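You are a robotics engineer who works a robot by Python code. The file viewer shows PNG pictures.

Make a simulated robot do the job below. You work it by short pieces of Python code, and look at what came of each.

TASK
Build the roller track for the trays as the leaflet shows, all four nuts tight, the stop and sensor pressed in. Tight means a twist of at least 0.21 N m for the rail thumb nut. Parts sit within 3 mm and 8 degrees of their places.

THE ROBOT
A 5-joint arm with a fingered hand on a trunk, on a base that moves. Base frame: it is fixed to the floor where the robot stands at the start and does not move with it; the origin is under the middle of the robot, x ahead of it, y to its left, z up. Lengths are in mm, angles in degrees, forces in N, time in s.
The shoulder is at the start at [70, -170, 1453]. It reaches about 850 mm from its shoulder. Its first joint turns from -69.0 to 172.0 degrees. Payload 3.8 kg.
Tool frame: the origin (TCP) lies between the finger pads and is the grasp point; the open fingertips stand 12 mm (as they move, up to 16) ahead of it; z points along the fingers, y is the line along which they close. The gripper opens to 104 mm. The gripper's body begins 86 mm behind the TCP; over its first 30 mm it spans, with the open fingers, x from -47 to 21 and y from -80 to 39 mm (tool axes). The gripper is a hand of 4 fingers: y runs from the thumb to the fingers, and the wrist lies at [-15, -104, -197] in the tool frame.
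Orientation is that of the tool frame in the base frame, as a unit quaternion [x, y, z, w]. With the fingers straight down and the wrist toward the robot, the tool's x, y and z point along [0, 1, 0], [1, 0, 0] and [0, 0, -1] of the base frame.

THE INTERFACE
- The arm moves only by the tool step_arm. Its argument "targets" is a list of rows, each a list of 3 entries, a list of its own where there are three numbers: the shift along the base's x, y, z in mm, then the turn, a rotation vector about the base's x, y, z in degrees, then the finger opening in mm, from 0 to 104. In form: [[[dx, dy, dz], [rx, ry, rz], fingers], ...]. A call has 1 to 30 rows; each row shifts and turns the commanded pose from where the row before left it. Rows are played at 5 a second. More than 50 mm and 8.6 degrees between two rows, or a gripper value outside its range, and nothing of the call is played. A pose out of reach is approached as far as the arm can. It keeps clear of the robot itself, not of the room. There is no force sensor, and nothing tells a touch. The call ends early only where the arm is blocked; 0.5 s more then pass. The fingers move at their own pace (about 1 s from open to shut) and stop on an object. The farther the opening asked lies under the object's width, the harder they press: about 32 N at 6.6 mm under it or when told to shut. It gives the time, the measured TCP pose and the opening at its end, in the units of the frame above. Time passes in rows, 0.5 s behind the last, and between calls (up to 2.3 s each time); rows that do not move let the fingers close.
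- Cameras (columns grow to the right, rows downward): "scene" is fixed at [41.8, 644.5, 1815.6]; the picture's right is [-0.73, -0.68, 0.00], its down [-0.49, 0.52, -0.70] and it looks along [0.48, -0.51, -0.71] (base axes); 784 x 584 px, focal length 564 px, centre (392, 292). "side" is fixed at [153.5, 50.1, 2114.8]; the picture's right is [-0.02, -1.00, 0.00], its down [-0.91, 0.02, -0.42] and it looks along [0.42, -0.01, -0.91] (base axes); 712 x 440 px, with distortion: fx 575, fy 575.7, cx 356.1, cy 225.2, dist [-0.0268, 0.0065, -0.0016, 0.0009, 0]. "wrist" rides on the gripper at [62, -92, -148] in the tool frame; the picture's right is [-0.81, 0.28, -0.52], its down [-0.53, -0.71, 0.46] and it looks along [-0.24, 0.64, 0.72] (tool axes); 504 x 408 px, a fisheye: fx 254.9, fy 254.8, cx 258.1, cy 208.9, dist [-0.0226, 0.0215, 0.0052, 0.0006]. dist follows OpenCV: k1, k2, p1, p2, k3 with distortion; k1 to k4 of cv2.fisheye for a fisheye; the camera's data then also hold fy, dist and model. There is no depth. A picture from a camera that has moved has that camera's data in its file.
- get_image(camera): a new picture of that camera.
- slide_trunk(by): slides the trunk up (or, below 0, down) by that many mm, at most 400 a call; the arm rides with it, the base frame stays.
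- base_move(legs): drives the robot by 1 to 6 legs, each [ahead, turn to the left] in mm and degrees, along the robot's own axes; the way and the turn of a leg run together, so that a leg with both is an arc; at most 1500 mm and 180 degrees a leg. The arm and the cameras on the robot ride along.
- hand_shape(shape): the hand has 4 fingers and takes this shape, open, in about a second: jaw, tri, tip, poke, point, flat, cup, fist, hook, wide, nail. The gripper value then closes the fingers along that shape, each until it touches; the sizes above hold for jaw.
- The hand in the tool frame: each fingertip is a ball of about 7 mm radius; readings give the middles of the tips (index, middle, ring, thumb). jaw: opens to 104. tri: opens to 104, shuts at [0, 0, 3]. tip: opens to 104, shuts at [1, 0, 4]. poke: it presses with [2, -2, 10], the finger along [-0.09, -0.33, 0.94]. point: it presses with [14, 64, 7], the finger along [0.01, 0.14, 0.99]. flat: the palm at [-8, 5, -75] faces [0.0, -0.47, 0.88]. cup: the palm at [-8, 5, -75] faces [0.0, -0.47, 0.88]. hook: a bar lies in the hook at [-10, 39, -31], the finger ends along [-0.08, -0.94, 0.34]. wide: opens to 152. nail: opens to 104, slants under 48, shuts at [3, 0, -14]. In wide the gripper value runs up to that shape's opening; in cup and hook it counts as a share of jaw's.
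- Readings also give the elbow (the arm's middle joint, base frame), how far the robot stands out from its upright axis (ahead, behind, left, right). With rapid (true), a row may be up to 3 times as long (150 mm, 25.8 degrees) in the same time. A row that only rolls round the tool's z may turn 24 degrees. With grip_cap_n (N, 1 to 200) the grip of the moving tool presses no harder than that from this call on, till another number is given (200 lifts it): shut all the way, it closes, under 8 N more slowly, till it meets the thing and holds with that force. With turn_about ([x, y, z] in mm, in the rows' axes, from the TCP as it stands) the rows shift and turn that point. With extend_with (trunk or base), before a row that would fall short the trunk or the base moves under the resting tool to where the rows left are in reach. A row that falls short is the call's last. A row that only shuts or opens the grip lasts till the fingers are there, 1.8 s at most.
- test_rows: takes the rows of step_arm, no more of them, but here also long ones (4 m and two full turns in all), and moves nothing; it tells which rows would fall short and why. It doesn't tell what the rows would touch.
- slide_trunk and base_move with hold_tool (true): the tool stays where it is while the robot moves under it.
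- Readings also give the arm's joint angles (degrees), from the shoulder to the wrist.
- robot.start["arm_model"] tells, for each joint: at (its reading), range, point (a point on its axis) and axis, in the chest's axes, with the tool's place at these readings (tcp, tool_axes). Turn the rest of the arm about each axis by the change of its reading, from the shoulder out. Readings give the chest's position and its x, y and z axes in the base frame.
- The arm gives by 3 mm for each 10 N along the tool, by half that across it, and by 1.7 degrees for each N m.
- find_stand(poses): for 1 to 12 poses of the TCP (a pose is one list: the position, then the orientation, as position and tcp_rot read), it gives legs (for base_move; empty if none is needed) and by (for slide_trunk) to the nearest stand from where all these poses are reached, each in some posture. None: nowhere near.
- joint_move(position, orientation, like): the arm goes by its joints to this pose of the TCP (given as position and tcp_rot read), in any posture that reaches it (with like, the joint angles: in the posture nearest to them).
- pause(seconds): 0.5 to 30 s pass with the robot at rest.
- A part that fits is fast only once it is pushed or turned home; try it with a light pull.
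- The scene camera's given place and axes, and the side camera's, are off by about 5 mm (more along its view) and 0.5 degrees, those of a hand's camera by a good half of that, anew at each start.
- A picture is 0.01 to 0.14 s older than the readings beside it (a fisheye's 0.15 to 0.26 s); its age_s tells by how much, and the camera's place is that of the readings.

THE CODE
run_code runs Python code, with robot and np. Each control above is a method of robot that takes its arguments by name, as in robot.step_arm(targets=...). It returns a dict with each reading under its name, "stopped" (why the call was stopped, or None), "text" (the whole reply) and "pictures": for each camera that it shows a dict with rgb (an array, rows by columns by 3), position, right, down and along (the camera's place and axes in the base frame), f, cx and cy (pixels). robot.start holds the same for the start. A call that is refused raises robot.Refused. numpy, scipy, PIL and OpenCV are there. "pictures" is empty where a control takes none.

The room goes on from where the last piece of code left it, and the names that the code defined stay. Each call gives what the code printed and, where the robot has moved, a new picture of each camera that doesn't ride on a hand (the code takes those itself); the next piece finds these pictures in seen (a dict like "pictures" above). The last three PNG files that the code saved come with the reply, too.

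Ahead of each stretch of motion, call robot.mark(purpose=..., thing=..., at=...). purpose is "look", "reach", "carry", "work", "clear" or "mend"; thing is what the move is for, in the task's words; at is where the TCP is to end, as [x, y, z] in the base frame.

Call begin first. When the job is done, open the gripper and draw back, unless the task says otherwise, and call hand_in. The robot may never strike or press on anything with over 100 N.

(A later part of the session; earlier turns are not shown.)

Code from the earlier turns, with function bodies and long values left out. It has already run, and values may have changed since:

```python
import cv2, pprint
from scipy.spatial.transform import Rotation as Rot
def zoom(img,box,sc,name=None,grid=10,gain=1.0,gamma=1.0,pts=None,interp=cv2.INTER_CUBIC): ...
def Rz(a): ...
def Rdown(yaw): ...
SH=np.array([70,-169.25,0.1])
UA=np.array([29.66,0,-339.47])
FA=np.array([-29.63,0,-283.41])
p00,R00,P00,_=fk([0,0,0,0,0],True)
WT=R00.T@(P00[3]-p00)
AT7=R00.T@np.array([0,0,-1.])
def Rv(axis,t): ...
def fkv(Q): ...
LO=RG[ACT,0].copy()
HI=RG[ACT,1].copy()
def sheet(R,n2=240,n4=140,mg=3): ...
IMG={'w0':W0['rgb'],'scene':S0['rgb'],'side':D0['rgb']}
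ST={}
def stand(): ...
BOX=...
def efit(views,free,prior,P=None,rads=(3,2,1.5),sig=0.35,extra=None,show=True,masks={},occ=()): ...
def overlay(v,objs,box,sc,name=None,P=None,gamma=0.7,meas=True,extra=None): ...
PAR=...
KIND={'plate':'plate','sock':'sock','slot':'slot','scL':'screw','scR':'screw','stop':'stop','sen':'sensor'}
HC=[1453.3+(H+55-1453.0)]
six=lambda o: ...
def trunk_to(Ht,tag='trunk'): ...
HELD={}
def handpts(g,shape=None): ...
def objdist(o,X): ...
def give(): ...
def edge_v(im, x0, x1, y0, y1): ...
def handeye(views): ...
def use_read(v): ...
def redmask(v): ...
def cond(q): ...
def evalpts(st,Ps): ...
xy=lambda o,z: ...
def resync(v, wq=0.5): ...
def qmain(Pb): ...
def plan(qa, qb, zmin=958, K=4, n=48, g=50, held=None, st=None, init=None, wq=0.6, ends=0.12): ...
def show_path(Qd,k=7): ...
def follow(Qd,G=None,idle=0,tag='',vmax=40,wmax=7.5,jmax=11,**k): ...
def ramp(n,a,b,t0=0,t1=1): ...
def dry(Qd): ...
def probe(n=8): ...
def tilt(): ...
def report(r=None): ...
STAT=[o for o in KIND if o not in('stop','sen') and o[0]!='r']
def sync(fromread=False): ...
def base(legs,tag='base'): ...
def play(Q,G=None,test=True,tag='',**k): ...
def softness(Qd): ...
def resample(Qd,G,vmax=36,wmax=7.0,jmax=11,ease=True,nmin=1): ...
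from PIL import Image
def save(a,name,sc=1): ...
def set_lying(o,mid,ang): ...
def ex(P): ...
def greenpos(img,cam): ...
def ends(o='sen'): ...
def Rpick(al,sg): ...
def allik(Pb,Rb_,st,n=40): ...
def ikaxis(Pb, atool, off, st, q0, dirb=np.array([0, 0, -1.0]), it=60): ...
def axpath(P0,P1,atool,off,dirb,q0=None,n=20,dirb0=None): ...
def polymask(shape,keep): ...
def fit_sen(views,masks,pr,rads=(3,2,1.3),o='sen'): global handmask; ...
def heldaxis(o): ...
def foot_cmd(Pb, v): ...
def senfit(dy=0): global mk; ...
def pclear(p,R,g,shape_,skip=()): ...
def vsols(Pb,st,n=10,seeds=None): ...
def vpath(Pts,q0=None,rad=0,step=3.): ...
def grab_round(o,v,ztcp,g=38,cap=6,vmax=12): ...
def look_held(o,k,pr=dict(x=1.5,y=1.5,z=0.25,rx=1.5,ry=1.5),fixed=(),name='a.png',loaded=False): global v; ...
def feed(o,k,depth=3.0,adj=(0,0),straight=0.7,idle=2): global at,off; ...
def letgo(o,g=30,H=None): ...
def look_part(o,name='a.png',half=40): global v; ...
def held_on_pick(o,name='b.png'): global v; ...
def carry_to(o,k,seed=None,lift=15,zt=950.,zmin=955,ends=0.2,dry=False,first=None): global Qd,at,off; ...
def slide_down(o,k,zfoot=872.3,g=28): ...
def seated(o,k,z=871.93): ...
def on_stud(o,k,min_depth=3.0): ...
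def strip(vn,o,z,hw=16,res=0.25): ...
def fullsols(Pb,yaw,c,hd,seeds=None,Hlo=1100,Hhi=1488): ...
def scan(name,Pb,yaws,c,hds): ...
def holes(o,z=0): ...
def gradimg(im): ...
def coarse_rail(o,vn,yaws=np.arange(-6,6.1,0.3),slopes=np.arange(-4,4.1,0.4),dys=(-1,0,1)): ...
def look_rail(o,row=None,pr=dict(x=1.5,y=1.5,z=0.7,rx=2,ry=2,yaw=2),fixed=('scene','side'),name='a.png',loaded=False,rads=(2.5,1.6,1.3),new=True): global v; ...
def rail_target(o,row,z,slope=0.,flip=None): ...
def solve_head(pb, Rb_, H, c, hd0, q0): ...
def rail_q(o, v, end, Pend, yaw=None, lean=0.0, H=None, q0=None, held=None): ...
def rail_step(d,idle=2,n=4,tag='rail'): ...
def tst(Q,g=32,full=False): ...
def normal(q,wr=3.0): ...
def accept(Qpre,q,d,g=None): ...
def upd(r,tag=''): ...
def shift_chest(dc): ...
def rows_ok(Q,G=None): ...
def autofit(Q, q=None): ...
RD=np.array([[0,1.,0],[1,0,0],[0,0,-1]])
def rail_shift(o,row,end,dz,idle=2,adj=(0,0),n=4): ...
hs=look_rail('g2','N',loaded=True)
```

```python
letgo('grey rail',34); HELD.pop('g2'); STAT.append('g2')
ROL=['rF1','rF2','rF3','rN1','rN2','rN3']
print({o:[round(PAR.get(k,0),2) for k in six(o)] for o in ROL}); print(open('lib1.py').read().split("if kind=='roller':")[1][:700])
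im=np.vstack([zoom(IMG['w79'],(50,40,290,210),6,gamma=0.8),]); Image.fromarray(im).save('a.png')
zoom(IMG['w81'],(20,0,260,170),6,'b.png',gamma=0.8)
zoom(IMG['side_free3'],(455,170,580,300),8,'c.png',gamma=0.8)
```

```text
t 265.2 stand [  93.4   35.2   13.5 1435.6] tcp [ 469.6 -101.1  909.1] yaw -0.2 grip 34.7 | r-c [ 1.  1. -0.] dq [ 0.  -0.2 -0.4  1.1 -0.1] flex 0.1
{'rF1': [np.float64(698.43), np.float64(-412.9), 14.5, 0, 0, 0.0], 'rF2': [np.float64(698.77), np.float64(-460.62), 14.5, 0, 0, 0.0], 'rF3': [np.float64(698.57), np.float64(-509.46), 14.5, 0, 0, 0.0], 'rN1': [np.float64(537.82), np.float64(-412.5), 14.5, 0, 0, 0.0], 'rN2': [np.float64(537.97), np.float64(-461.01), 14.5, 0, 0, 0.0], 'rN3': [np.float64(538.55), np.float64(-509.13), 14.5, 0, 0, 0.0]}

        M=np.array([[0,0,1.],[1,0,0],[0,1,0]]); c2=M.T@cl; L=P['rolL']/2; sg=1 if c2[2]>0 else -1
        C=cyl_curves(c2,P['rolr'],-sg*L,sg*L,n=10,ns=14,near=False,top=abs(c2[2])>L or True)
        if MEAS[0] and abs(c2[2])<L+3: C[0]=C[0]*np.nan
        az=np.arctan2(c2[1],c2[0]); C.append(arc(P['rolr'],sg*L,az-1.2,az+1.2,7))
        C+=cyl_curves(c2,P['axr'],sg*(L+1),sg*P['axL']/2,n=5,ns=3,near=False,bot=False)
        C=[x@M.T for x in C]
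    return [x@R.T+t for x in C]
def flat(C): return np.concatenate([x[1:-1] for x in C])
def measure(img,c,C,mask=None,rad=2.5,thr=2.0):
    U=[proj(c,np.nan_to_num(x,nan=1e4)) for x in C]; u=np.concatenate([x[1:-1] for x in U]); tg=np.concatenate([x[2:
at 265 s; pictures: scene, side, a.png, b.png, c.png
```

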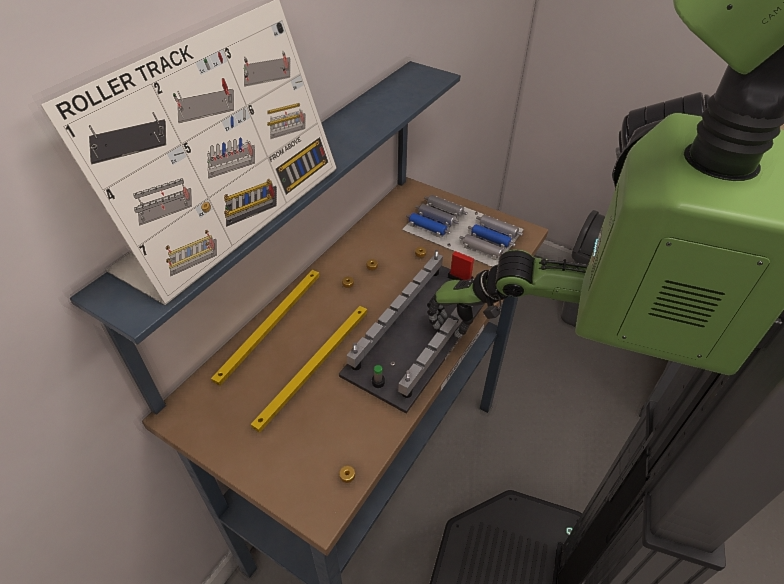

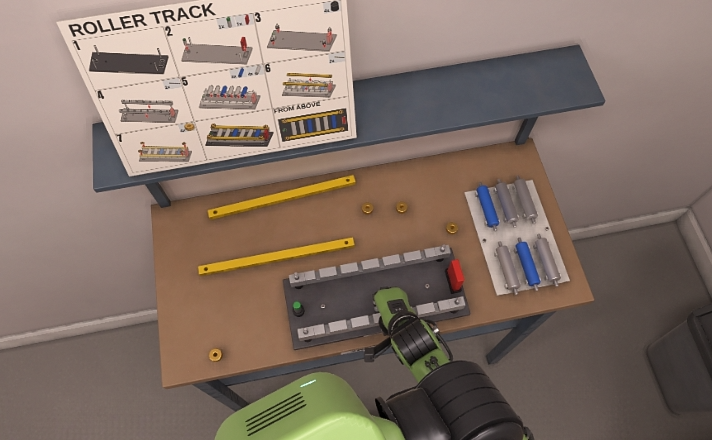

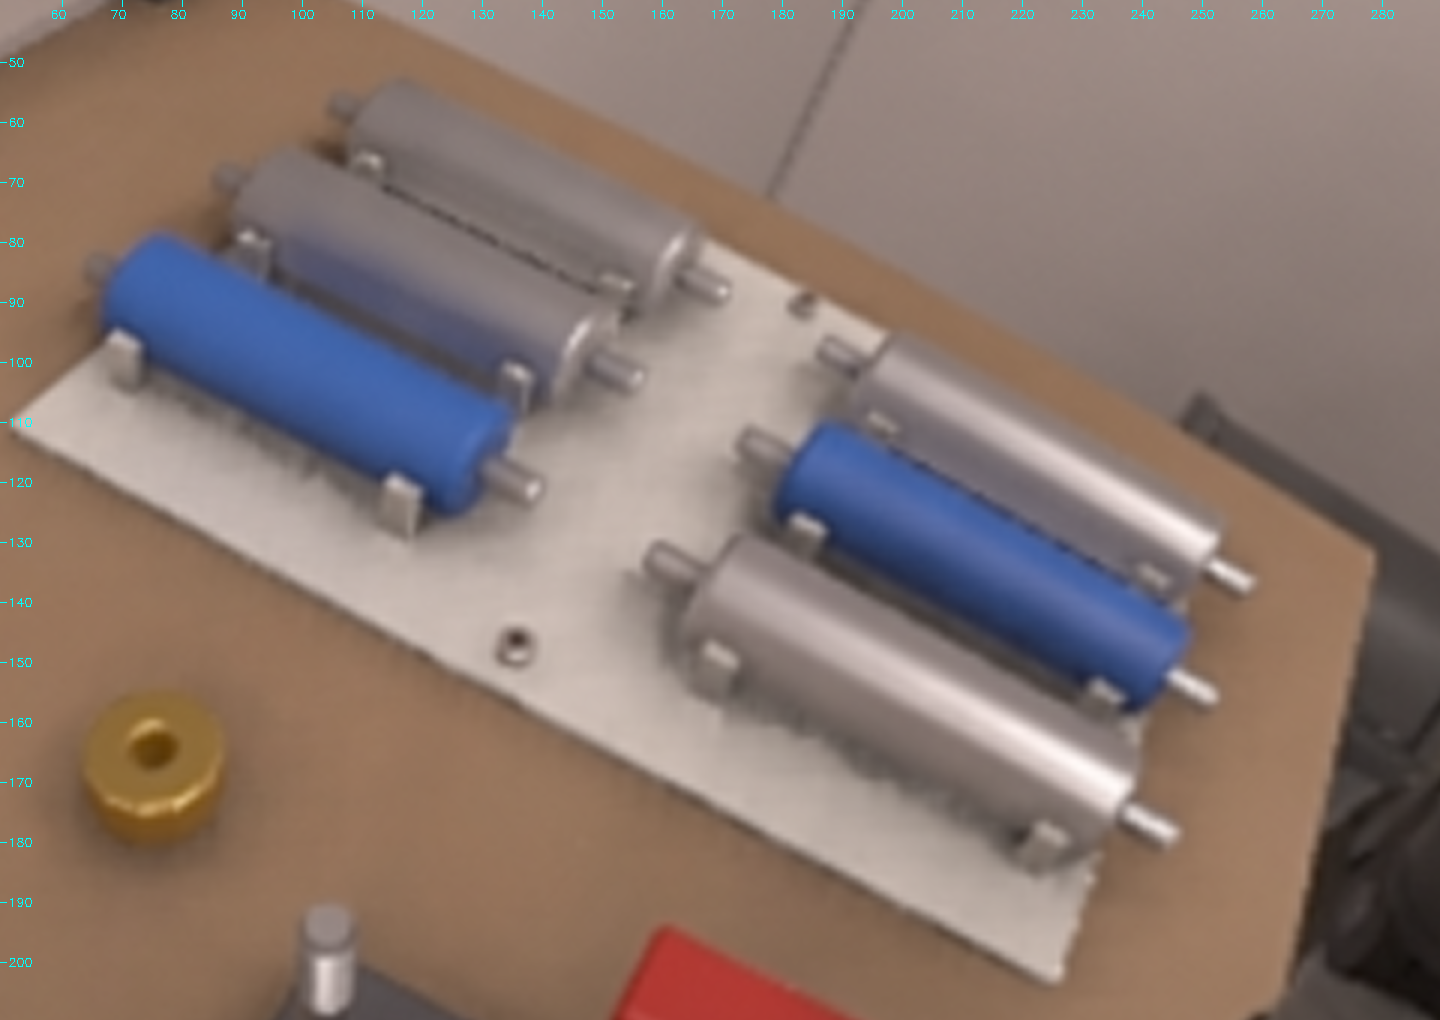

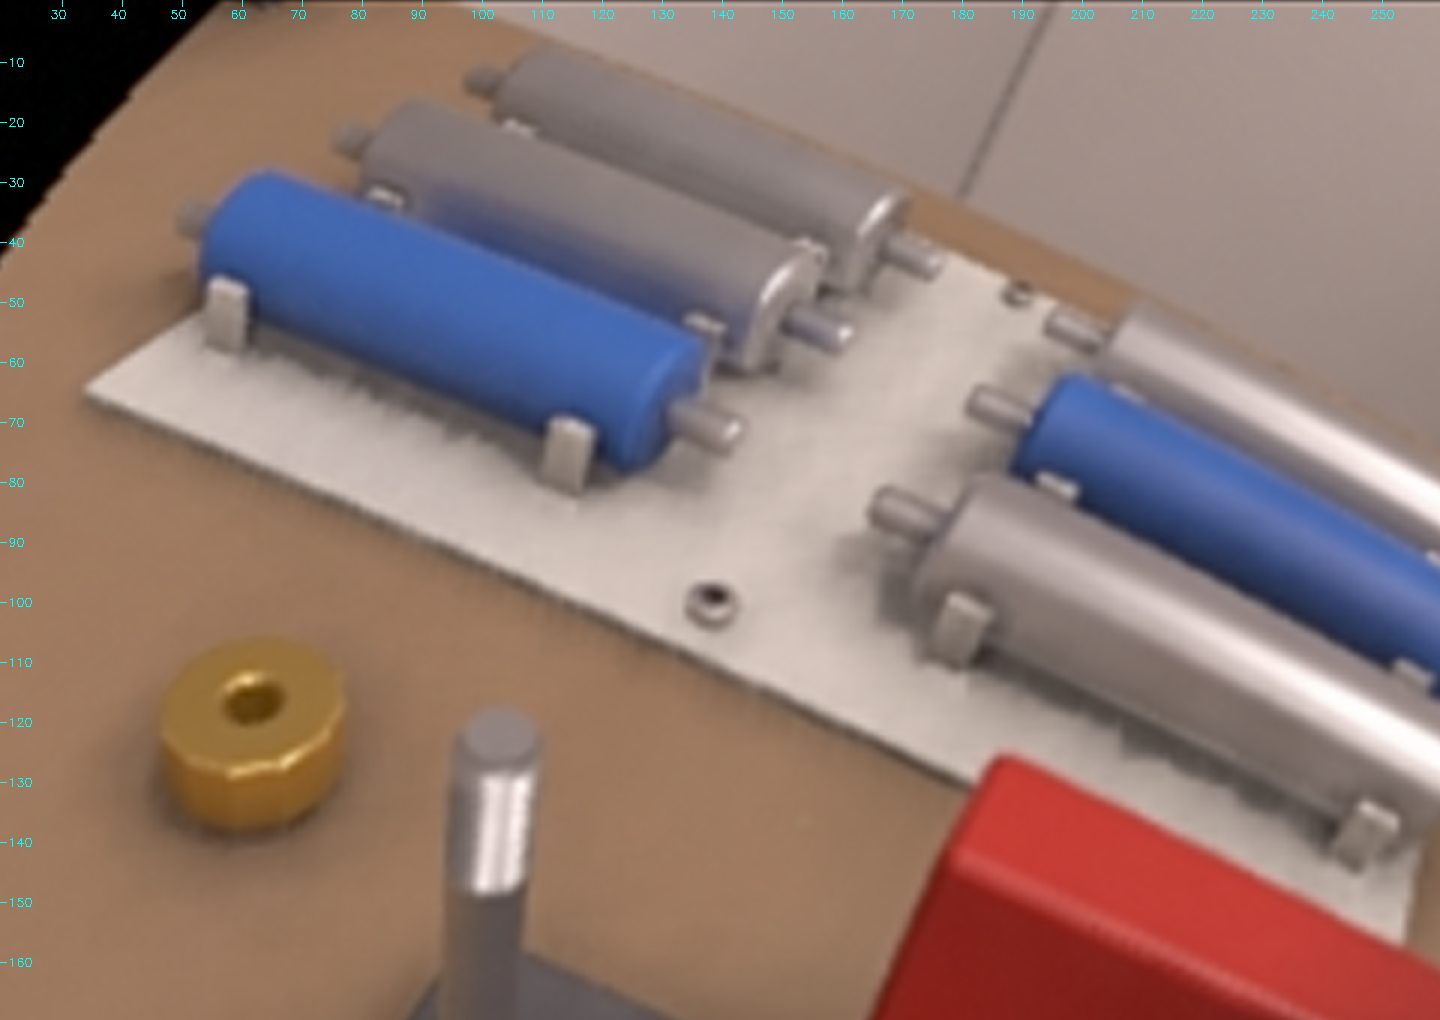

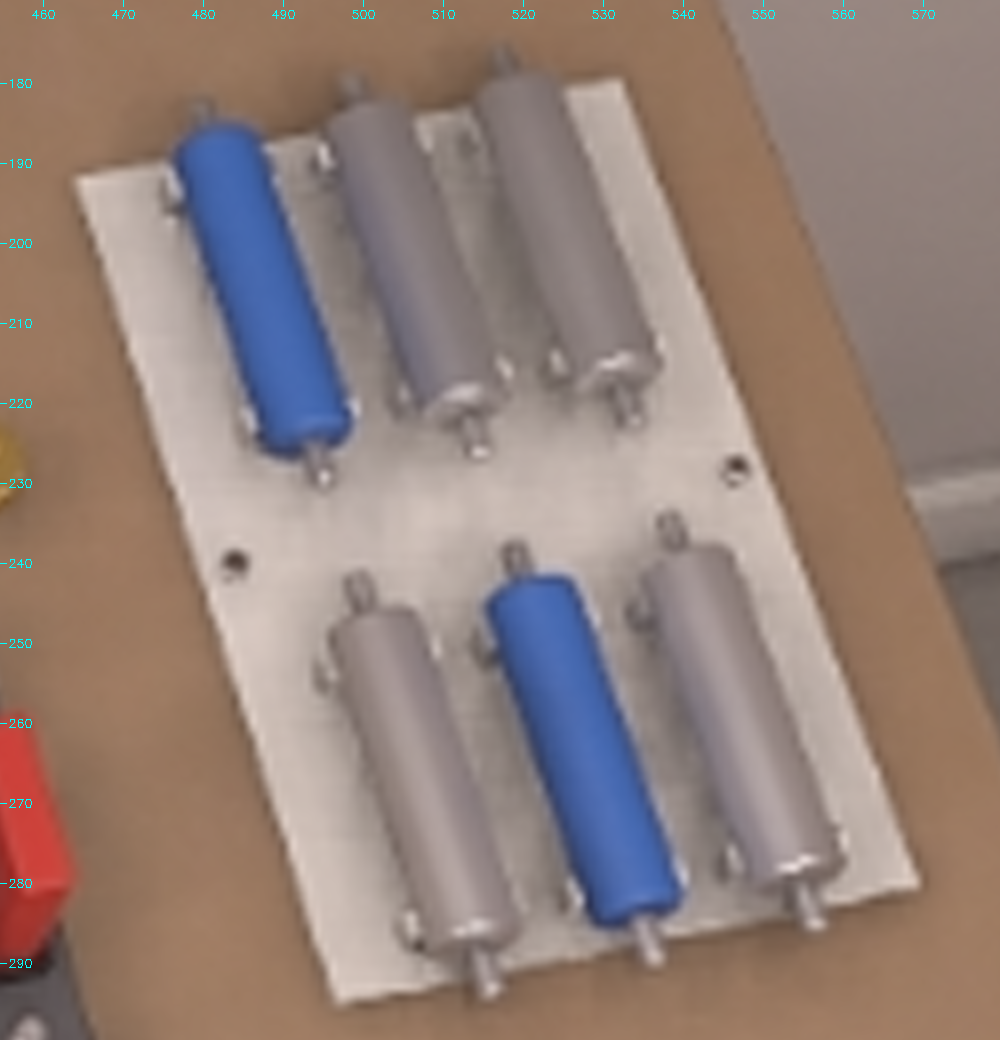

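```python
vs={k:ROL for k in('w79','w80','w81','scene_free3','side_free3','side_free1')}
free=[o+'.'+k for o in ROL for k in('x','y','z','yaw')]+['rolL','rolr','axr','axL']
pr={k:2 for k in free}; pr.update({o+'.yaw':0.5 for o in ROL})
def exz(P): z=np.array([P[o+'.z'] for o in ROL]); return (z-z.mean())/0.1
efit(vs,free,pr,rads=(2.5,1.8,1.3),extra=exz,occ=('stop',))
im=np.hstack([overlay('w79',ROL,(50,40,290,210),4),overlay('side_free3',ROL,(455,170,575,306),5)]); Image.fromarray(im).save('a.png')
```

```text
fit n=1751 med|r|=0.29 rF1.x=695.80(0.09) rF1.y=-413.13(0.11) rF1.z=15.86(0.10) rF1.yaw=-0.27(0.11) rF2.x=696.31(0.11) rF2.y=-460.92(0.14) rF2.z=15.85(0.11) rF2.yaw=-0.73(0.15) rF3.x=696.88(0.11) rF3.y=-509.60(0.15) rF3.z=15.87(0.11) rF3.yaw=-0.19(0.17) rN1.x=536.64(0.08) rN1.y=-412.86(0.11) rN1.z=15.87(0.10) rN1.yaw=0.00(0.13) rN2.x=536.81(0.08) rN2.y=-460.95(0.12) rN2.z=15.88(0.10) rN2.yaw=0.02(0.15) rN3.x=536.16(0.10) rN3.y=-509.54(0.14) rN3.z=15.83(0.11) rN3.yaw=0.45(0.17) rolL=99.26(0.09) rolr=13.89(0.03) axr=3.96(0.06) axL=131.43(0.15)
at 265 s; pictures: a.png
```

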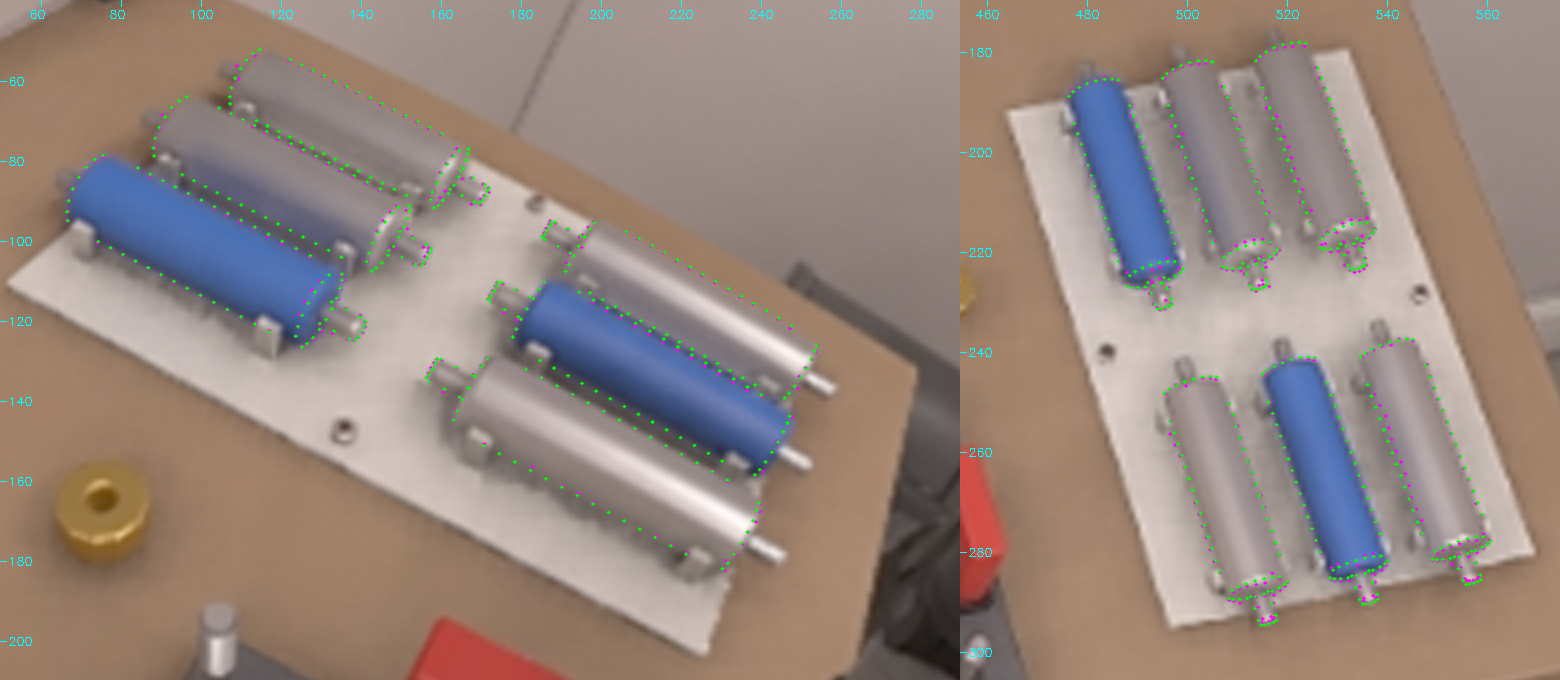

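```python
print(ST['stands out'],ST['trunk travel left (down, up)'])
EX=np.array([1.,0,0]); RO=np.array([-3.,0,3.5])
def jacv(Q,f,eps=1e-3):
    f0=f(Q); return f0,np.stack([(f(Q+eps*np.eye(5)[i])-f0)/eps for i in range(5)],-1)
def ikaxis_v(Pc,Dc,Q0,atool=EX,off=RO,it=40):
    Q=np.array(Q0,float)
    def f(Q): p,R,_,_=fkv(Q); return np.concatenate([p+R@off-Pc,300*(R@atool-Dc)],-1)
    for k in range(it):
        e,J=jacv(Q,f); Jt=np.swapaxes(J,1,2); d=-np.linalg.solve(Jt@J+1e-2*np.eye(5),(Jt@e[...,None]))[...,0]
        Q+=d*np.minimum(1,12/np.maximum(np.abs(d).max(1,keepdims=True),1e-9))
    Q[:,4]=(Q[:,4]+180)%360-180
    return Q,np.linalg.norm(f(Q),axis=1)<0.1
def roll_tilt(R):   # + : the thumb's tip is higher than the fingers' tips
    return np.degrees(np.arctan2(-R[...,2,1],-R[...,2,2]))
# forward sampling instead: for each relative yaw list reachable (x,y,z,tilt)
def family(psi,tilts):
    out={}
    for t in tilts:
        R=Rdown(psi)@Rot.from_euler('x',t,degrees=True).as_matrix()
        Q=sheet(R@Rz(0.013),n2=160,n4=70,mg=4); out[t]=(Q,fkv(Q)[0] if len(Q) else np.zeros((0,3)),roll_tilt(R))
    return out
import matplotlib
```

```text
[392.0, 272.0, 309.0, 309.0] [-887.0, 53.0]
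Traceback (most recent call last):
  File "code188", line 22, in <module>
    import matplotlib
ModuleNotFoundError: No module named 'matplotlib'
at 265 s; pictures: none, as the robot has not moved
```

```python
import inspect
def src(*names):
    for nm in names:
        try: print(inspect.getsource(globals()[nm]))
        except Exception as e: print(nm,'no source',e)
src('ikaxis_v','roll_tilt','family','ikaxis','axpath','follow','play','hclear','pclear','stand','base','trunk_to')
print(stand(), HC)
```

```text
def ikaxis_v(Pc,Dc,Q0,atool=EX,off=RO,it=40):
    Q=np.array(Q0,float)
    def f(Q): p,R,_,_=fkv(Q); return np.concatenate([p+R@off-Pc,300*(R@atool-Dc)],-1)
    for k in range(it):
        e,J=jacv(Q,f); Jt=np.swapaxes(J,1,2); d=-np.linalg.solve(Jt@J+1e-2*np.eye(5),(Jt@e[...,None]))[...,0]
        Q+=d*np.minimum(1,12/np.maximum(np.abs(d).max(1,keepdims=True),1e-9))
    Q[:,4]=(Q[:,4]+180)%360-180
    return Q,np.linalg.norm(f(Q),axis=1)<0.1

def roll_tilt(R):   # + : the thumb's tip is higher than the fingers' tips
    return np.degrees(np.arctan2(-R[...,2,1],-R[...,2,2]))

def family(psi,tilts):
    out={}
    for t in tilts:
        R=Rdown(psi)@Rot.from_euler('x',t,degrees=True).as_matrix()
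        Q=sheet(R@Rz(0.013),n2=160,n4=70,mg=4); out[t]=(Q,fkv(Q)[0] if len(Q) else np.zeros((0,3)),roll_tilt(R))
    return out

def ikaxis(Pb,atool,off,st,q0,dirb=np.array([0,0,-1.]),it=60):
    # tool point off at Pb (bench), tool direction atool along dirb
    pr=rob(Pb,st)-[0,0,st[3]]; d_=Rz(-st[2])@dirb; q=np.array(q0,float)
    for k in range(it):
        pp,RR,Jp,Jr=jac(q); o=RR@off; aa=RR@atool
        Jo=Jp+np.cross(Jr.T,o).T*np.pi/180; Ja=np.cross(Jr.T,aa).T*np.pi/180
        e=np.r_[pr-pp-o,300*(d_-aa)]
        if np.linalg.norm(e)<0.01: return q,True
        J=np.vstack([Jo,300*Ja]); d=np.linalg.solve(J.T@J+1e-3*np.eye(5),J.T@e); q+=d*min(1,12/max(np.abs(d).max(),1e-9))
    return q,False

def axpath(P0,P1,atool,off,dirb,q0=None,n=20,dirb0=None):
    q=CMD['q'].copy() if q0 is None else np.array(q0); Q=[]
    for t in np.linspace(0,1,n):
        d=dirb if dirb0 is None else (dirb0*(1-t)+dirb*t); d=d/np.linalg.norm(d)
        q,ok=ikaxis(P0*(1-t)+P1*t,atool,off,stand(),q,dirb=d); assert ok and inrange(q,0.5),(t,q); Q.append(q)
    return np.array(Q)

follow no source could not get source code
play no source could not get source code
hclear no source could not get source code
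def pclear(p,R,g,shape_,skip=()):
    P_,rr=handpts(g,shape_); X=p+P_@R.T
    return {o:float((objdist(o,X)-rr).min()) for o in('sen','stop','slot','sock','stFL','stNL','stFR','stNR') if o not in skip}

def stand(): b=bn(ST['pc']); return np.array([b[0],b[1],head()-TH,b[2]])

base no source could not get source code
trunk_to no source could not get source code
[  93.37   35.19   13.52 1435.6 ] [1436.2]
at 265 s; pictures: none, as the robot has not moved
```

```python
from PIL import Image
for cam in ['scene','side','wrist']:
    r_=robot.get_image(camera=cam)
    im=r_['pictures'][cam]['rgb']
    Image.fromarray(im).resize((im.shape[1]*2,im.shape[0]*2),Image.LANCZOS).save(f'/tmp/now_{cam}.png')
print(r_['text'])
```

```text
taken
at 265 s; pictures: now_scene.png, now_side.png, now_wrist.png
```

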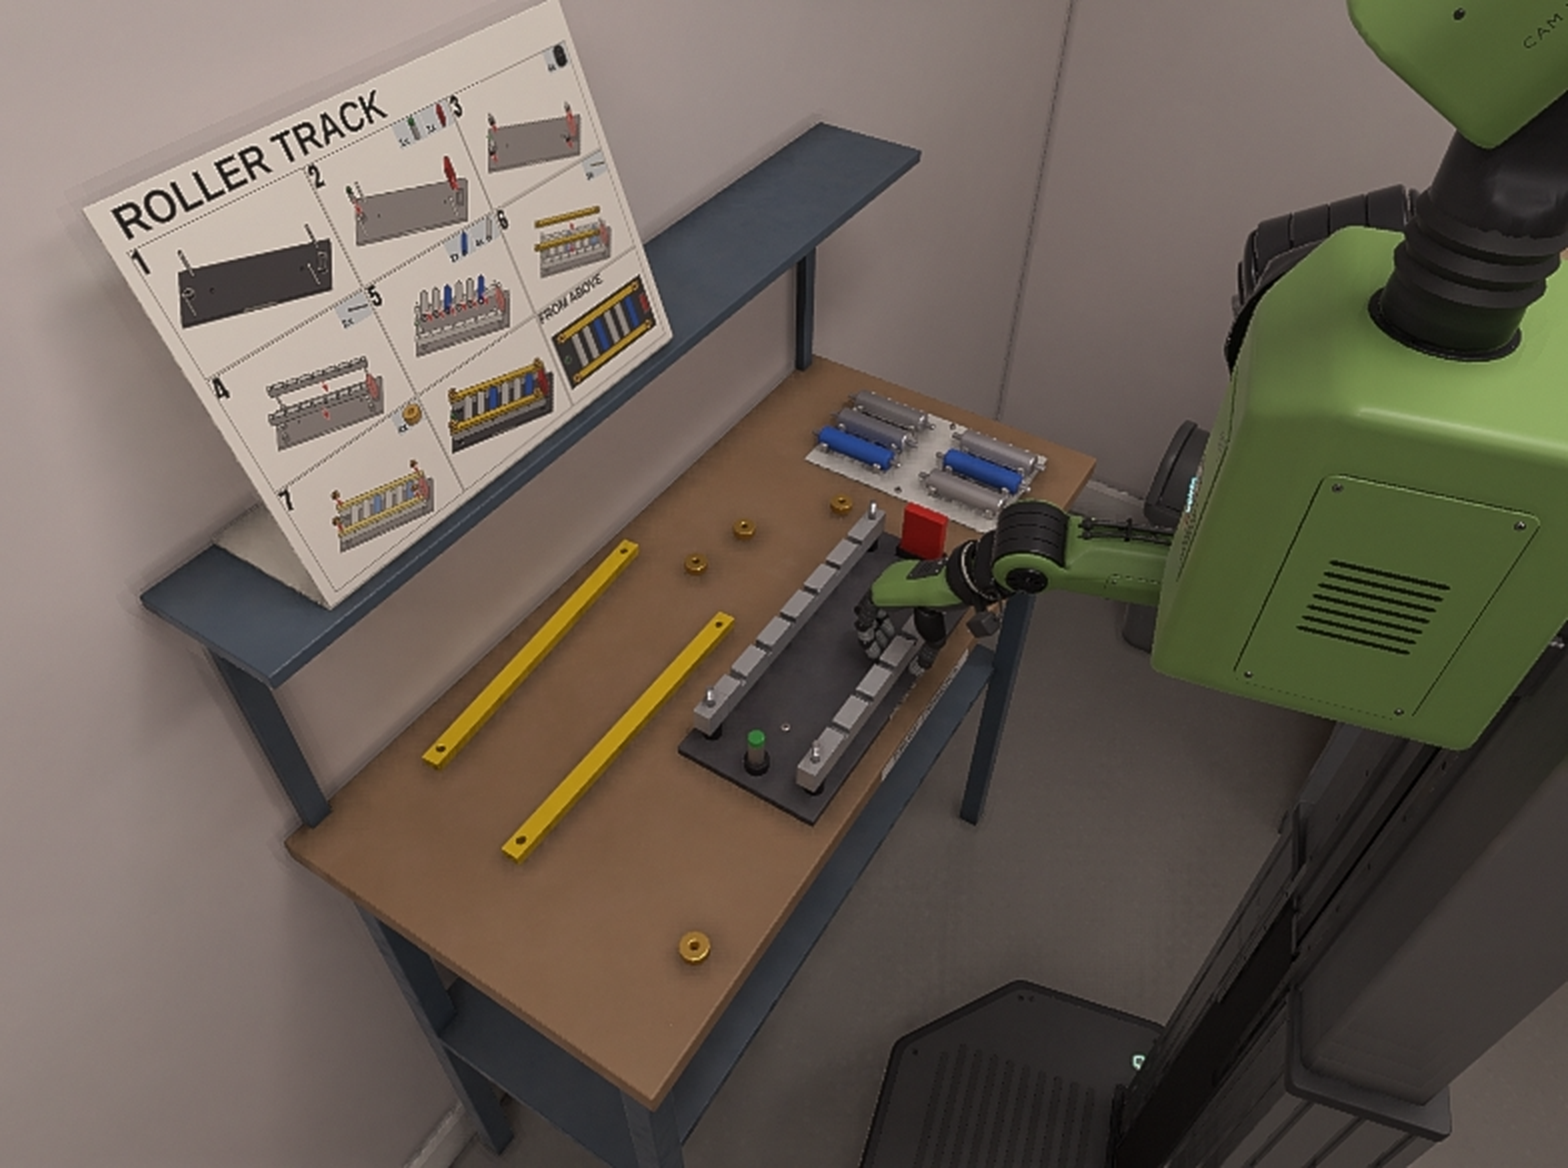

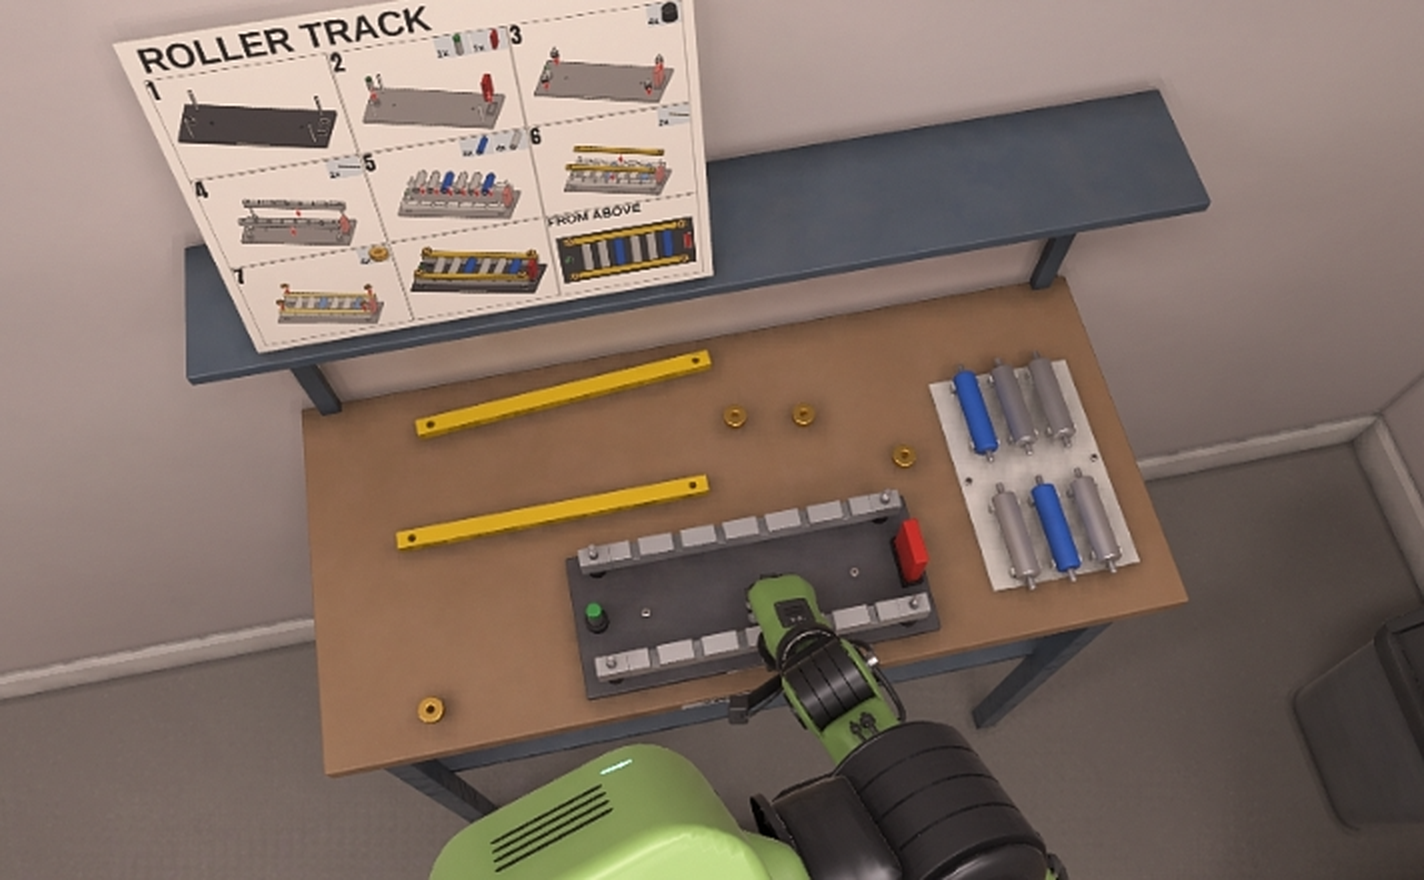

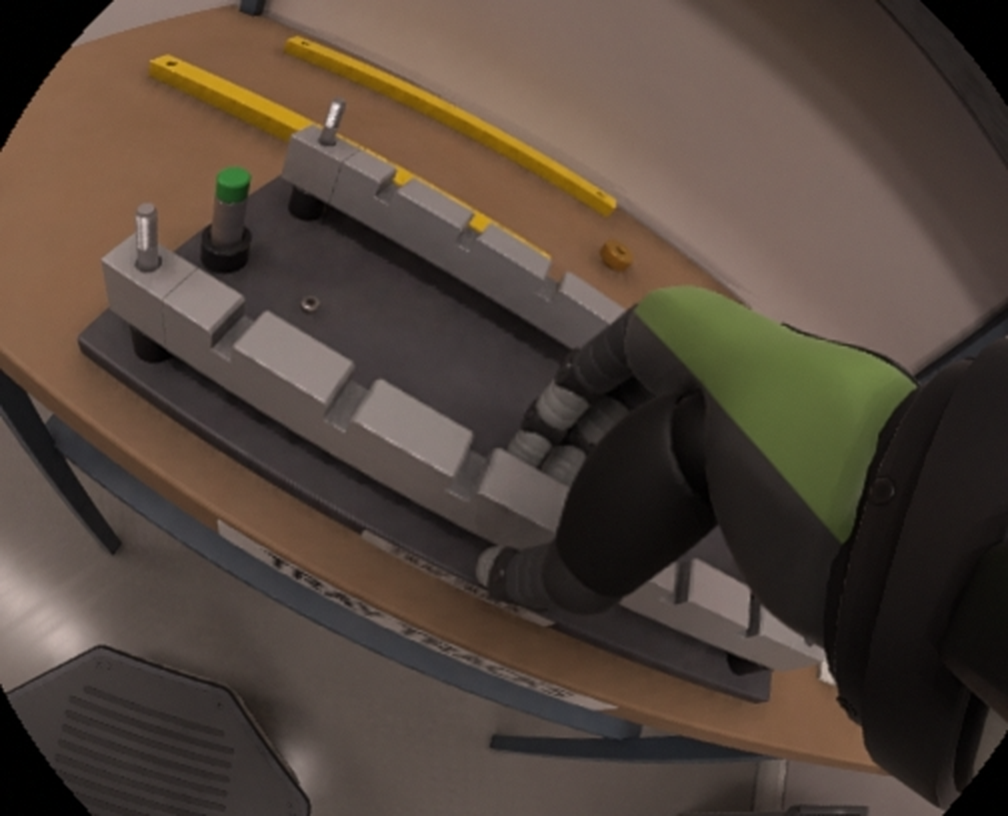

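```python
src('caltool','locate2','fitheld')
np.set_printoptions(suppress=True,linewidth=200)
P_,rr=handpts(34,'jaw'); print(len(P_)); print(np.c_[P_,rr].round(1)[:60])
print(ST['fingertips'],ST['grip_width'])
print({k:round(float(v_),2) for k,v_ in PAR.items() if not k.startswith('w') and (k.startswith('r') or k.startswith('g') or k.startswith('y') or k.startswith('n'))})
print(BOX); print(KIND); print(STAT); print(LO,HI)
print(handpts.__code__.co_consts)
```

```text
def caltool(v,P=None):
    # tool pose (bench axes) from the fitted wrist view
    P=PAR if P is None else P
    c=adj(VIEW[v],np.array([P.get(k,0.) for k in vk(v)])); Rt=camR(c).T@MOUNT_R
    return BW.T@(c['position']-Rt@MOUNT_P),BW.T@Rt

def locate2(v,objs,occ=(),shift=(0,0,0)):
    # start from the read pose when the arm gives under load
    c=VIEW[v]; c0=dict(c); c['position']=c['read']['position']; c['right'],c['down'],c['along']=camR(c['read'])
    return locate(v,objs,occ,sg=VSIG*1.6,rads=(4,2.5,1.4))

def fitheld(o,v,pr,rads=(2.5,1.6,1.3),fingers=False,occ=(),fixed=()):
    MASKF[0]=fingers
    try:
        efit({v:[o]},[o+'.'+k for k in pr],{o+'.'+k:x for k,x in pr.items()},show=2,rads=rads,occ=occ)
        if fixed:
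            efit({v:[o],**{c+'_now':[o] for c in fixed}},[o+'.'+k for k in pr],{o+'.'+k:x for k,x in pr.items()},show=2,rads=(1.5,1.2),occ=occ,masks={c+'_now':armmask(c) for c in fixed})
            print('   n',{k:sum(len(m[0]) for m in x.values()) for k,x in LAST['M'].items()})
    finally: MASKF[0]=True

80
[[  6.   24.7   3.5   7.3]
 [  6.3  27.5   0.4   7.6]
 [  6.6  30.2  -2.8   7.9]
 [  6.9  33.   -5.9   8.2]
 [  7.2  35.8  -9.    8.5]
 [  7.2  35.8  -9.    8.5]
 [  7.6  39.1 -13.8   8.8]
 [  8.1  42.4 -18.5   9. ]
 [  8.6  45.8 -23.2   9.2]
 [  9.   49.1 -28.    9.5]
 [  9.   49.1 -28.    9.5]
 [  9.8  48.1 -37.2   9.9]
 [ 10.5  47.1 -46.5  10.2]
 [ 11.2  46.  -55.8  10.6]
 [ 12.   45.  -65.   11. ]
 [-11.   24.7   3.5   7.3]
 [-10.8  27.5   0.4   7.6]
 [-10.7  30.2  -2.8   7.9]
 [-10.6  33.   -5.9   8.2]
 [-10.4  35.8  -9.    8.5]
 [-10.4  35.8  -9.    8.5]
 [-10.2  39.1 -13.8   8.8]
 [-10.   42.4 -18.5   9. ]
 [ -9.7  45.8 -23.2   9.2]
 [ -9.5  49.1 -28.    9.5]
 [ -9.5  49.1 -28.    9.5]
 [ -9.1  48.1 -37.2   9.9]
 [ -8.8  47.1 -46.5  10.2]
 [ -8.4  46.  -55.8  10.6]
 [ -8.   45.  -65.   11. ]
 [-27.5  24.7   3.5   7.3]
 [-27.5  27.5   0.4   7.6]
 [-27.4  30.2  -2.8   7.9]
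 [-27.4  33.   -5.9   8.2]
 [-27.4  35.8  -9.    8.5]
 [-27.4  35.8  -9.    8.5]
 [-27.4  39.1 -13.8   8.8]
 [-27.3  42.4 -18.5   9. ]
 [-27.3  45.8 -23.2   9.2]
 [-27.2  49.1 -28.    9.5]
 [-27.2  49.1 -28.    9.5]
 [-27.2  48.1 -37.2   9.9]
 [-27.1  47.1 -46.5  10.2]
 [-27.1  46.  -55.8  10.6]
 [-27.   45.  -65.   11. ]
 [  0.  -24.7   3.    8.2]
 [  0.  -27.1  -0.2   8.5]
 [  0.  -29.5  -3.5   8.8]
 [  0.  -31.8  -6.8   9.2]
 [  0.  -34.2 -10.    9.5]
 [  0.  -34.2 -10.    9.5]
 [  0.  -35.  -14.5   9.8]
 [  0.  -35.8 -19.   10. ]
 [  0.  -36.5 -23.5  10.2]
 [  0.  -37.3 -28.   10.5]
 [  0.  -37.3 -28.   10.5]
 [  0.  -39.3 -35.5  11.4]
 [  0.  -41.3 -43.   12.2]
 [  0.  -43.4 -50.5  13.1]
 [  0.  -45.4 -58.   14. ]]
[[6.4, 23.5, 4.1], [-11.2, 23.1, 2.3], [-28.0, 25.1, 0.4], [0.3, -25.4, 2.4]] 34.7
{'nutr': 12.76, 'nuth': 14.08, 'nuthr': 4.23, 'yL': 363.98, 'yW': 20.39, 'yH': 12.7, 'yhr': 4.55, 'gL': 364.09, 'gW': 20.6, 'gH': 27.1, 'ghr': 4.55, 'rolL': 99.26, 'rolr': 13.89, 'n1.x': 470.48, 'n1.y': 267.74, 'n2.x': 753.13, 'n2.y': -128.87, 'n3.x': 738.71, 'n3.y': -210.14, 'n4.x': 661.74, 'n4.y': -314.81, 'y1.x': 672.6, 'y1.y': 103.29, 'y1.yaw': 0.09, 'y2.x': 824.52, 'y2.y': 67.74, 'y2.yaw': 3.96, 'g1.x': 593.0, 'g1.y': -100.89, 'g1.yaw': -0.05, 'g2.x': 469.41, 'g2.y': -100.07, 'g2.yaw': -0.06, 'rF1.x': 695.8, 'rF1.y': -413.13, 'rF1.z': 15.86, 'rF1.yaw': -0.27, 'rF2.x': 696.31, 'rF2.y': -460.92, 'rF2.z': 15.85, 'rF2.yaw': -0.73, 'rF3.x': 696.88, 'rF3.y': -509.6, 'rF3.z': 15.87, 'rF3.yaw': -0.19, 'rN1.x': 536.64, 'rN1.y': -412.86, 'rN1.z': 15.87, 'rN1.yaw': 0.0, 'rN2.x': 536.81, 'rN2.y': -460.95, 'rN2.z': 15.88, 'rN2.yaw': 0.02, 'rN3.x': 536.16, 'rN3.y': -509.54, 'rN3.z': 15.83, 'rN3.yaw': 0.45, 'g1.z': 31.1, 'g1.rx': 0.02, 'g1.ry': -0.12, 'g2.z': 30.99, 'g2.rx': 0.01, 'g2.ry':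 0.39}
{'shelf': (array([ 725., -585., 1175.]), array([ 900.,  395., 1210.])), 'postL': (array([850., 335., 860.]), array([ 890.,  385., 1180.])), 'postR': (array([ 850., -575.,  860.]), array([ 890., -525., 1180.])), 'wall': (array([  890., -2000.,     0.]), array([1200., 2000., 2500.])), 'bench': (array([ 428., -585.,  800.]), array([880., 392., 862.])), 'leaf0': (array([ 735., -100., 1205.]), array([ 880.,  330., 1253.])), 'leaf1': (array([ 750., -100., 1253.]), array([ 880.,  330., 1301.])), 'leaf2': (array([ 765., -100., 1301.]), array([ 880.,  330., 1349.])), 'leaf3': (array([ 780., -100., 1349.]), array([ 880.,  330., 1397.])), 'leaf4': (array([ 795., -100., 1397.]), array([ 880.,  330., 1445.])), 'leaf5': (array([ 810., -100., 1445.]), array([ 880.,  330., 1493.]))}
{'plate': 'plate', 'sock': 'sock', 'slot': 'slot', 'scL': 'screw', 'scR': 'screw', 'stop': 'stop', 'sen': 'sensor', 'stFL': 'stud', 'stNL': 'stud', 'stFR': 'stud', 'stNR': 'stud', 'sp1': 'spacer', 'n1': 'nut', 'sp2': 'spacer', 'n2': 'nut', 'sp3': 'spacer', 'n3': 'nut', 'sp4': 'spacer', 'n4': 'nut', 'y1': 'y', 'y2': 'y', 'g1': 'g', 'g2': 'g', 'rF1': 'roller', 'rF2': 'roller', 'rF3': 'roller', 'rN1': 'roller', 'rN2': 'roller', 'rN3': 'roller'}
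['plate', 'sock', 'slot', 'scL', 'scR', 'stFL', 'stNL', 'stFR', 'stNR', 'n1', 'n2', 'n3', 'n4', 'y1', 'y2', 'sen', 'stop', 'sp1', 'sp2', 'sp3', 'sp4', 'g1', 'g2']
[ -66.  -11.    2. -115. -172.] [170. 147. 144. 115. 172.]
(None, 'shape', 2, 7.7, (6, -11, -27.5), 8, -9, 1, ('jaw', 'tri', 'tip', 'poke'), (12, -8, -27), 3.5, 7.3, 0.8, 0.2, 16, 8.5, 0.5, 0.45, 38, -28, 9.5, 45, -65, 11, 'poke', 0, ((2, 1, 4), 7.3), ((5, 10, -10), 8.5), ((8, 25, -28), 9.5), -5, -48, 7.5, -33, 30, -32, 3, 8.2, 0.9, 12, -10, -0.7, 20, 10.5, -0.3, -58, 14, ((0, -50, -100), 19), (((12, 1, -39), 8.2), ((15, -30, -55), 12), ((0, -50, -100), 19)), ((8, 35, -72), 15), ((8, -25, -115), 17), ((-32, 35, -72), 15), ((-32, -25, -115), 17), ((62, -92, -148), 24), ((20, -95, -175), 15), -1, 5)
at 265 s; pictures: none, as the robot has not moved
```

```python
print(SH,UA,FA,WT,R00.round(3),AT7)
def Rroll(yaw,t):   # bench axes; t>0: thumb tip higher
    return Rdown(yaw)@Rot.from_euler('x',t,degrees=True).as_matrix()
print(roll_tilt(Rroll(90,10)))
SLOT=[np.array([531.2,-100.45+x_,914.5]) for x_ in(120,72,24,-24,-72,-120)]
def rol_d(X,c):
    d=X-c; return np.where(np.abs(d[:,0])<50,np.hypot(d[:,1],d[:,2])-13.9,np.hypot(np.abs(d[:,0])-50,np.maximum(0,np.hypot(d[:,1],d[:,2])-13.9)))
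def gapcheck(yaw,t,g,dz,where,side,sh='jaw'):
    R=Rroll(yaw,t); P_,rr=handpts(g,sh); X=(P_-(RO+[0,0,dz]))@R.T
    out={}
    if side: out['nb']=(rol_d(X,np.array([0,48.*side,0]))-rr).min()
    if where=='tray': out['tray']=(X[:,2]+13.9-rr).min()
    else:
        Xb=X+SLOT[where]
        for o in('stop','sen','g1','g2'): out[o]=(objdist(o,Xb)-rr).min()
    return {k:round(float(x_),1) for k,x_ in out.items() if x_<10}
for yaw in(90,-90):
  for side in(-1,1):
    print('yaw',yaw,'crowded',side)
    for t in(0,5,10,15,20):
        tt=t*(-side)*np.sign(yaw)
        print('  ',tt,[gapcheck(yaw,tt,33,dz,'tray',side) for dz in(0,2,4)],'| s1',gapcheck(yaw,tt,33,2,0,side if side<0 else 0),'s6',gapcheck(yaw,tt,33,2,5,side if side>0 else 0))
```

```text
[  70.   -169.25    0.1 ] [  29.66    0.   -339.47] [ -29.63    0.   -283.41] [ -14.94 -104.42 -197.29] [[ 0.   0.8 -0.6]
 [ 1.  -0.  -0. ]
 [-0.  -0.6 -0.8]] [0.  0.6 0.8]
9.999999999999998
yaw 90 crowded -1
   0 [{'nb': -3.8, 'tray': 6.2}, {'nb': -2.4, 'tray': 8.2}, {'nb': -1.2}] | s1 {'nb': -2.4, 'sen': 7.1} s6 {'stop': 5.0}
   5 [{'nb': -1.2, 'tray': 4.5}, {'nb': 0.2, 'tray': 6.5}, {'nb': 1.4, 'tray': 8.5}] | s1 {'nb': 0.2, 'sen': 3.7} s6 {'stop': 8.8}
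   10 [{'nb': 1.1, 'tray': 2.4}, {'nb': 2.4, 'tray': 4.4}, {'nb': 3.8, 'tray': 6.3}] | s1 {'nb': 2.4, 'sen': 0.7} s6 {}
   15 [{'nb': 3.1, 'tray': 0.3}, {'nb': 4.4, 'tray': 2.3}, {'nb': 5.8, 'tray': 4.2}] | s1 {'nb': 4.4, 'sen': -3.1} s6 {}
   20 [{'nb': 4.8, 'tray': -1.7}, {'nb': 6.1, 'tray': 0.2}, {'nb': 7.5, 'tray': 2.1}] | s1 {'nb': 6.1, 'sen': -6.1} s6 {}
yaw 90 crowded 1
   0 [{'nb': -4.6, 'tray': 6.2}, {'nb': -3.2, 'tray': 8.2}, {'nb': -1.7}] | s1 {'sen': 7.1} s6 {'nb': -3.2, 'stop': 5.0}
   -5 [{'nb': -1.7, 'tray': 4.1}, {'nb': -0.3, 'tray': 6.1}, {'nb': 1.2, 'tray': 8.1}] | s1 {'sen': 9.8} s6 {'nb': -0.3, 'stop': 0.2}
   -10 [{'nb': 0.9, 'tray': 2.0}, {'nb': 2.3, 'tray': 4.0}, {'nb': 3.7, 'tray': 5.9}] | s1 {} s6 {'nb': 2.3, 'stop': -4.1}
   -15 [{'nb': 3.2, 'tray': -0.1}, {'nb': 4.6, 'tray': 1.9}, {'nb': 6.0, 'tray': 3.8}] | s1 {} s6 {'nb': 4.6, 'stop': -7.9}
   -20 [{'nb': 5.1, 'tray': -2.1}, {'nb': 6.6, 'tray': -0.2}, {'nb': 8.0, 'tray': 1.7}] | s1 {} s6 {'nb': 6.6, 'stop': -12.2}
yaw -90 crowded -1
   0 [{'nb': -4.6, 'tray': 6.2}, {'nb': -3.2, 'tray': 8.2}, {'nb': -1.7}] | s1 {'nb': -3.2, 'sen': 7.0} s6 {'stop': -5.5}
   -5 [{'nb': -1.7, 'tray': 4.1}, {'nb': -0.3, 'tray': 6.1}, {'nb': 1.2, 'tray': 8.1}] | s1 {'nb': -0.3, 'sen': 4.6} s6 {'stop': -0.6}
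   -10 [{'nb': 0.9, 'tray': 2.0}, {'nb': 2.3, 'tray': 4.0}, {'nb': 3.7, 'tray': 5.9}] | s1 {'nb': 2.3, 'sen': 2.6} s6 {'stop': 4.2}
   -15 [{'nb': 3.2, 'tray': -0.1}, {'nb': 4.6, 'tray': 1.9}, {'nb': 6.0, 'tray': 3.8}] | s1 {'nb': 4.6, 'sen': 0.4} s6 {'stop': 8.5}
   -20 [{'nb': 5.1, 'tray': -2.1}, {'nb': 6.6, 'tray': -0.2}, {'nb': 8.0, 'tray': 1.7}] | s1 {'nb': 6.6, 'sen': -2.5} s6 {}
yaw -90 crowded 1
   0 [{'nb': -3.8, 'tray': 6.2}, {'nb': -2.4, 'tray': 8.2}, {'nb': -1.2}] | s1 {'sen': 7.0} s6 {'nb': -2.4, 'stop': -5.5}
   5 [{'nb': -1.2, 'tray': 4.5}, {'nb': 0.2, 'tray': 6.5}, {'nb': 1.4, 'tray': 8.5}] | s1 {'sen': 9.8} s6 {'nb': 0.2, 'stop': -8.6}
   10 [{'nb': 1.1, 'tray': 2.4}, {'nb': 2.4, 'tray': 4.4}, {'nb': 3.8, 'tray': 6.3}] | s1 {} s6 {'nb': 2.4, 'stop': -9.5}
   15 [{'nb': 3.1, 'tray': 0.3}, {'nb': 4.4, 'tray': 2.3}, {'nb': 5.8, 'tray': 4.2}] | s1 {} s6 {'nb': 4.4, 'stop': -9.9}
   20 [{'nb': 4.8, 'tray': -1.7}, {'nb': 6.1, 'tray': 0.2}, {'nb': 7.5, 'tray': 2.1}] | s1 {} s6 {'nb': 6.1, 'stop': -9.9}
at 265 s; pictures: none, as the robot has not moved
```

```python
_q4=np.linspace(0.5,146,3000); _u=UA+(Rv('y',-_q4)@FA); _L=np.linalg.norm(_u,axis=1); _i0=np.argmax(_L); print('straight at',_q4[_i0],_L[_i0])
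def ikan(P,R,br=0):
    # closed form: chest-frame TCP P, orientation R -> joints and the one leftover residual
    W=P+R@WT; w=W-SH; L=np.linalg.norm(w,axis=-1)
    q4=np.interp(-L,-_L[_i0:],_q4[_i0:],left=np.nan,right=np.nan); u=UA+Rv('y',-np.nan_to_num(q4))@FA
    sn=w[...,1]/u[...,2]; q2=np.degrees(np.arcsin(np.where(np.abs(sn)<=1,sn,np.nan)))
    if br: q2=180-q2
    ux,uz=u[...,0],u[...,2]*np.cos(np.radians(q2))
    q1=np.degrees(np.arctan2(w[...,2],w[...,0])-np.arctan2(uz,ux)); q1=(q1+180)%360-180
    z=np.nan_to_num; Rb_=Rv('y',-z(q1))@Rv('x',-z(q2))@Rv('y',-z(q4)); M=np.swapaxes(Rb_,-1,-2)@R@R00.T
    q6=-np.degrees(np.arctan2(M[...,0,2],M[...,2,2])); q7=-np.degrees(np.arctan2(M[...,1,0],M[...,1,1]))
    Q=np.stack([q1,q2,q4,q6,q7],-1); res=np.where(np.isfinite(Q).all(-1),np.degrees(np.arcsin(np.clip(M[...,1,2],-1,1))),np.nan)
    return Q,res
qt=np.array([[-29,14,119,-54,26.],[-50,100,100,20,50.]]); p_,R_,_,_=fkv(qt); print(ikan(p_,R_,0),ikan(p_,R_,1))
TILTS=np.arange(-40,40.1,2.0)
def roots(Pc,psi,ro=RO,mg=3,tl=TILTS):
    # Pc (N,3) chest-frame roller middles, psi (N) relative yaw -> list of (index, tilt, q)
    Pc=np.atleast_2d(Pc); psi=np.broadcast_to(psi,len(Pc))
    R=(Rv('z',psi)@RD)[:,None]@Rv('x',tl)[None]; P=Pc[:,None]-R@ro; I=[];T_=[];QQ=[]
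    for br in(0,1):
        Q,res=ikan(P,R,br); i,j=np.nonzero(res[:,:-1]*res[:,1:]<=0)
        w=(res[i,j]/(res[i,j]-res[i,j+1]+1e-12))[:,None]; q=Q[i,j]*(1-w)+Q[i,j+1]*w; t=tl[j]+w[:,0]*(tl[1]-tl[0])
        ok=(q>np.array([-66,-10,14,-115,-172])+mg).all(1)&(q<HI-mg).all(1)&(np.abs(Q[i,j]-Q[i,j+1]).max(1)<30)
        I.append(i[ok]);T_.append(t[ok]);QQ.append(q[ok])
    return np.concatenate(I),np.concatenate(T_),np.vstack(QQ)
import time
t0=time.time()
xs=np.arange(50,800,12.); ys=np.arange(-800,300,12.); XX,YY=np.meshgrid(xs,ys,indexing='ij')
def colmap(psi,z,sg):
    Pc=np.c_[XX.ravel(),YY.ravel(),np.full(XX.size,z)]; i,t,q=roots(Pc,psi); t=t*sg
    im=np.full((XX.size,3),40,np.uint8)
    for lo,hi,c in[(-40,-15,(90,0,0)),(-15,0,(200,80,80)),(25,40,(0,0,140)),(0,6,(230,200,60)),(16,25,(80,140,255)),(6,16,(60,230,60))]:
        m=(t>=lo)&(t<hi); im[i[m]]=c
    im=im.reshape(XX.shape+(3,))[::-1,::-1]; im=cv2.resize(im,None,fx=2.5,fy=2.5,interpolation=cv2.INTER_NEAREST)
    for x_ in range(200,800,200): im[int((xs[-1]-x_)/12*2.5),::3]=255
    for y_ in range(-600,300,200): im[::3,int((ys[-1]-y_)/12*2.5)]=255 if y_ else (255,0,255)
    cv2.putText(im,'%d z%d'%(psi,z),(2,12),0,0.45,(255,255,255),1); im[-1]=0; im[:,-1]=0
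    return im
zs=(-580,-500,-420,-340,-260,-180)
Image.fromarray(np.vstack([np.hstack([colmap(ps,z,1) for z in zs]) for ps in(20,40,60,80,100,120)])).save('a.png')
Image.fromarray(np.vstack([np.hstack([colmap(ps,z,-1) for z in zs]) for ps in(-20,-40,-60,-80,-100,-120)])).save('b.png')
print(time.time()-t0)
```

```text
straight at 10.97949316438813 625.7179202499224
(array([[-29.  ,  14.  , 119.  , -54.  ,  26.  ],
       [-29.96,  80.  , 100.  ,  18.14,  42.34]]), array([  0.  , -27.27])) (array([[-103.31,  166.  ,  119.  ,  -79.05, -175.72],
       [ -50.  ,  100.  ,  100.  ,   20.  ,   50.  ]]), array([4.88, 0.  ]))
44.59528589248657
at 265 s; pictures: a.png, b.png
```

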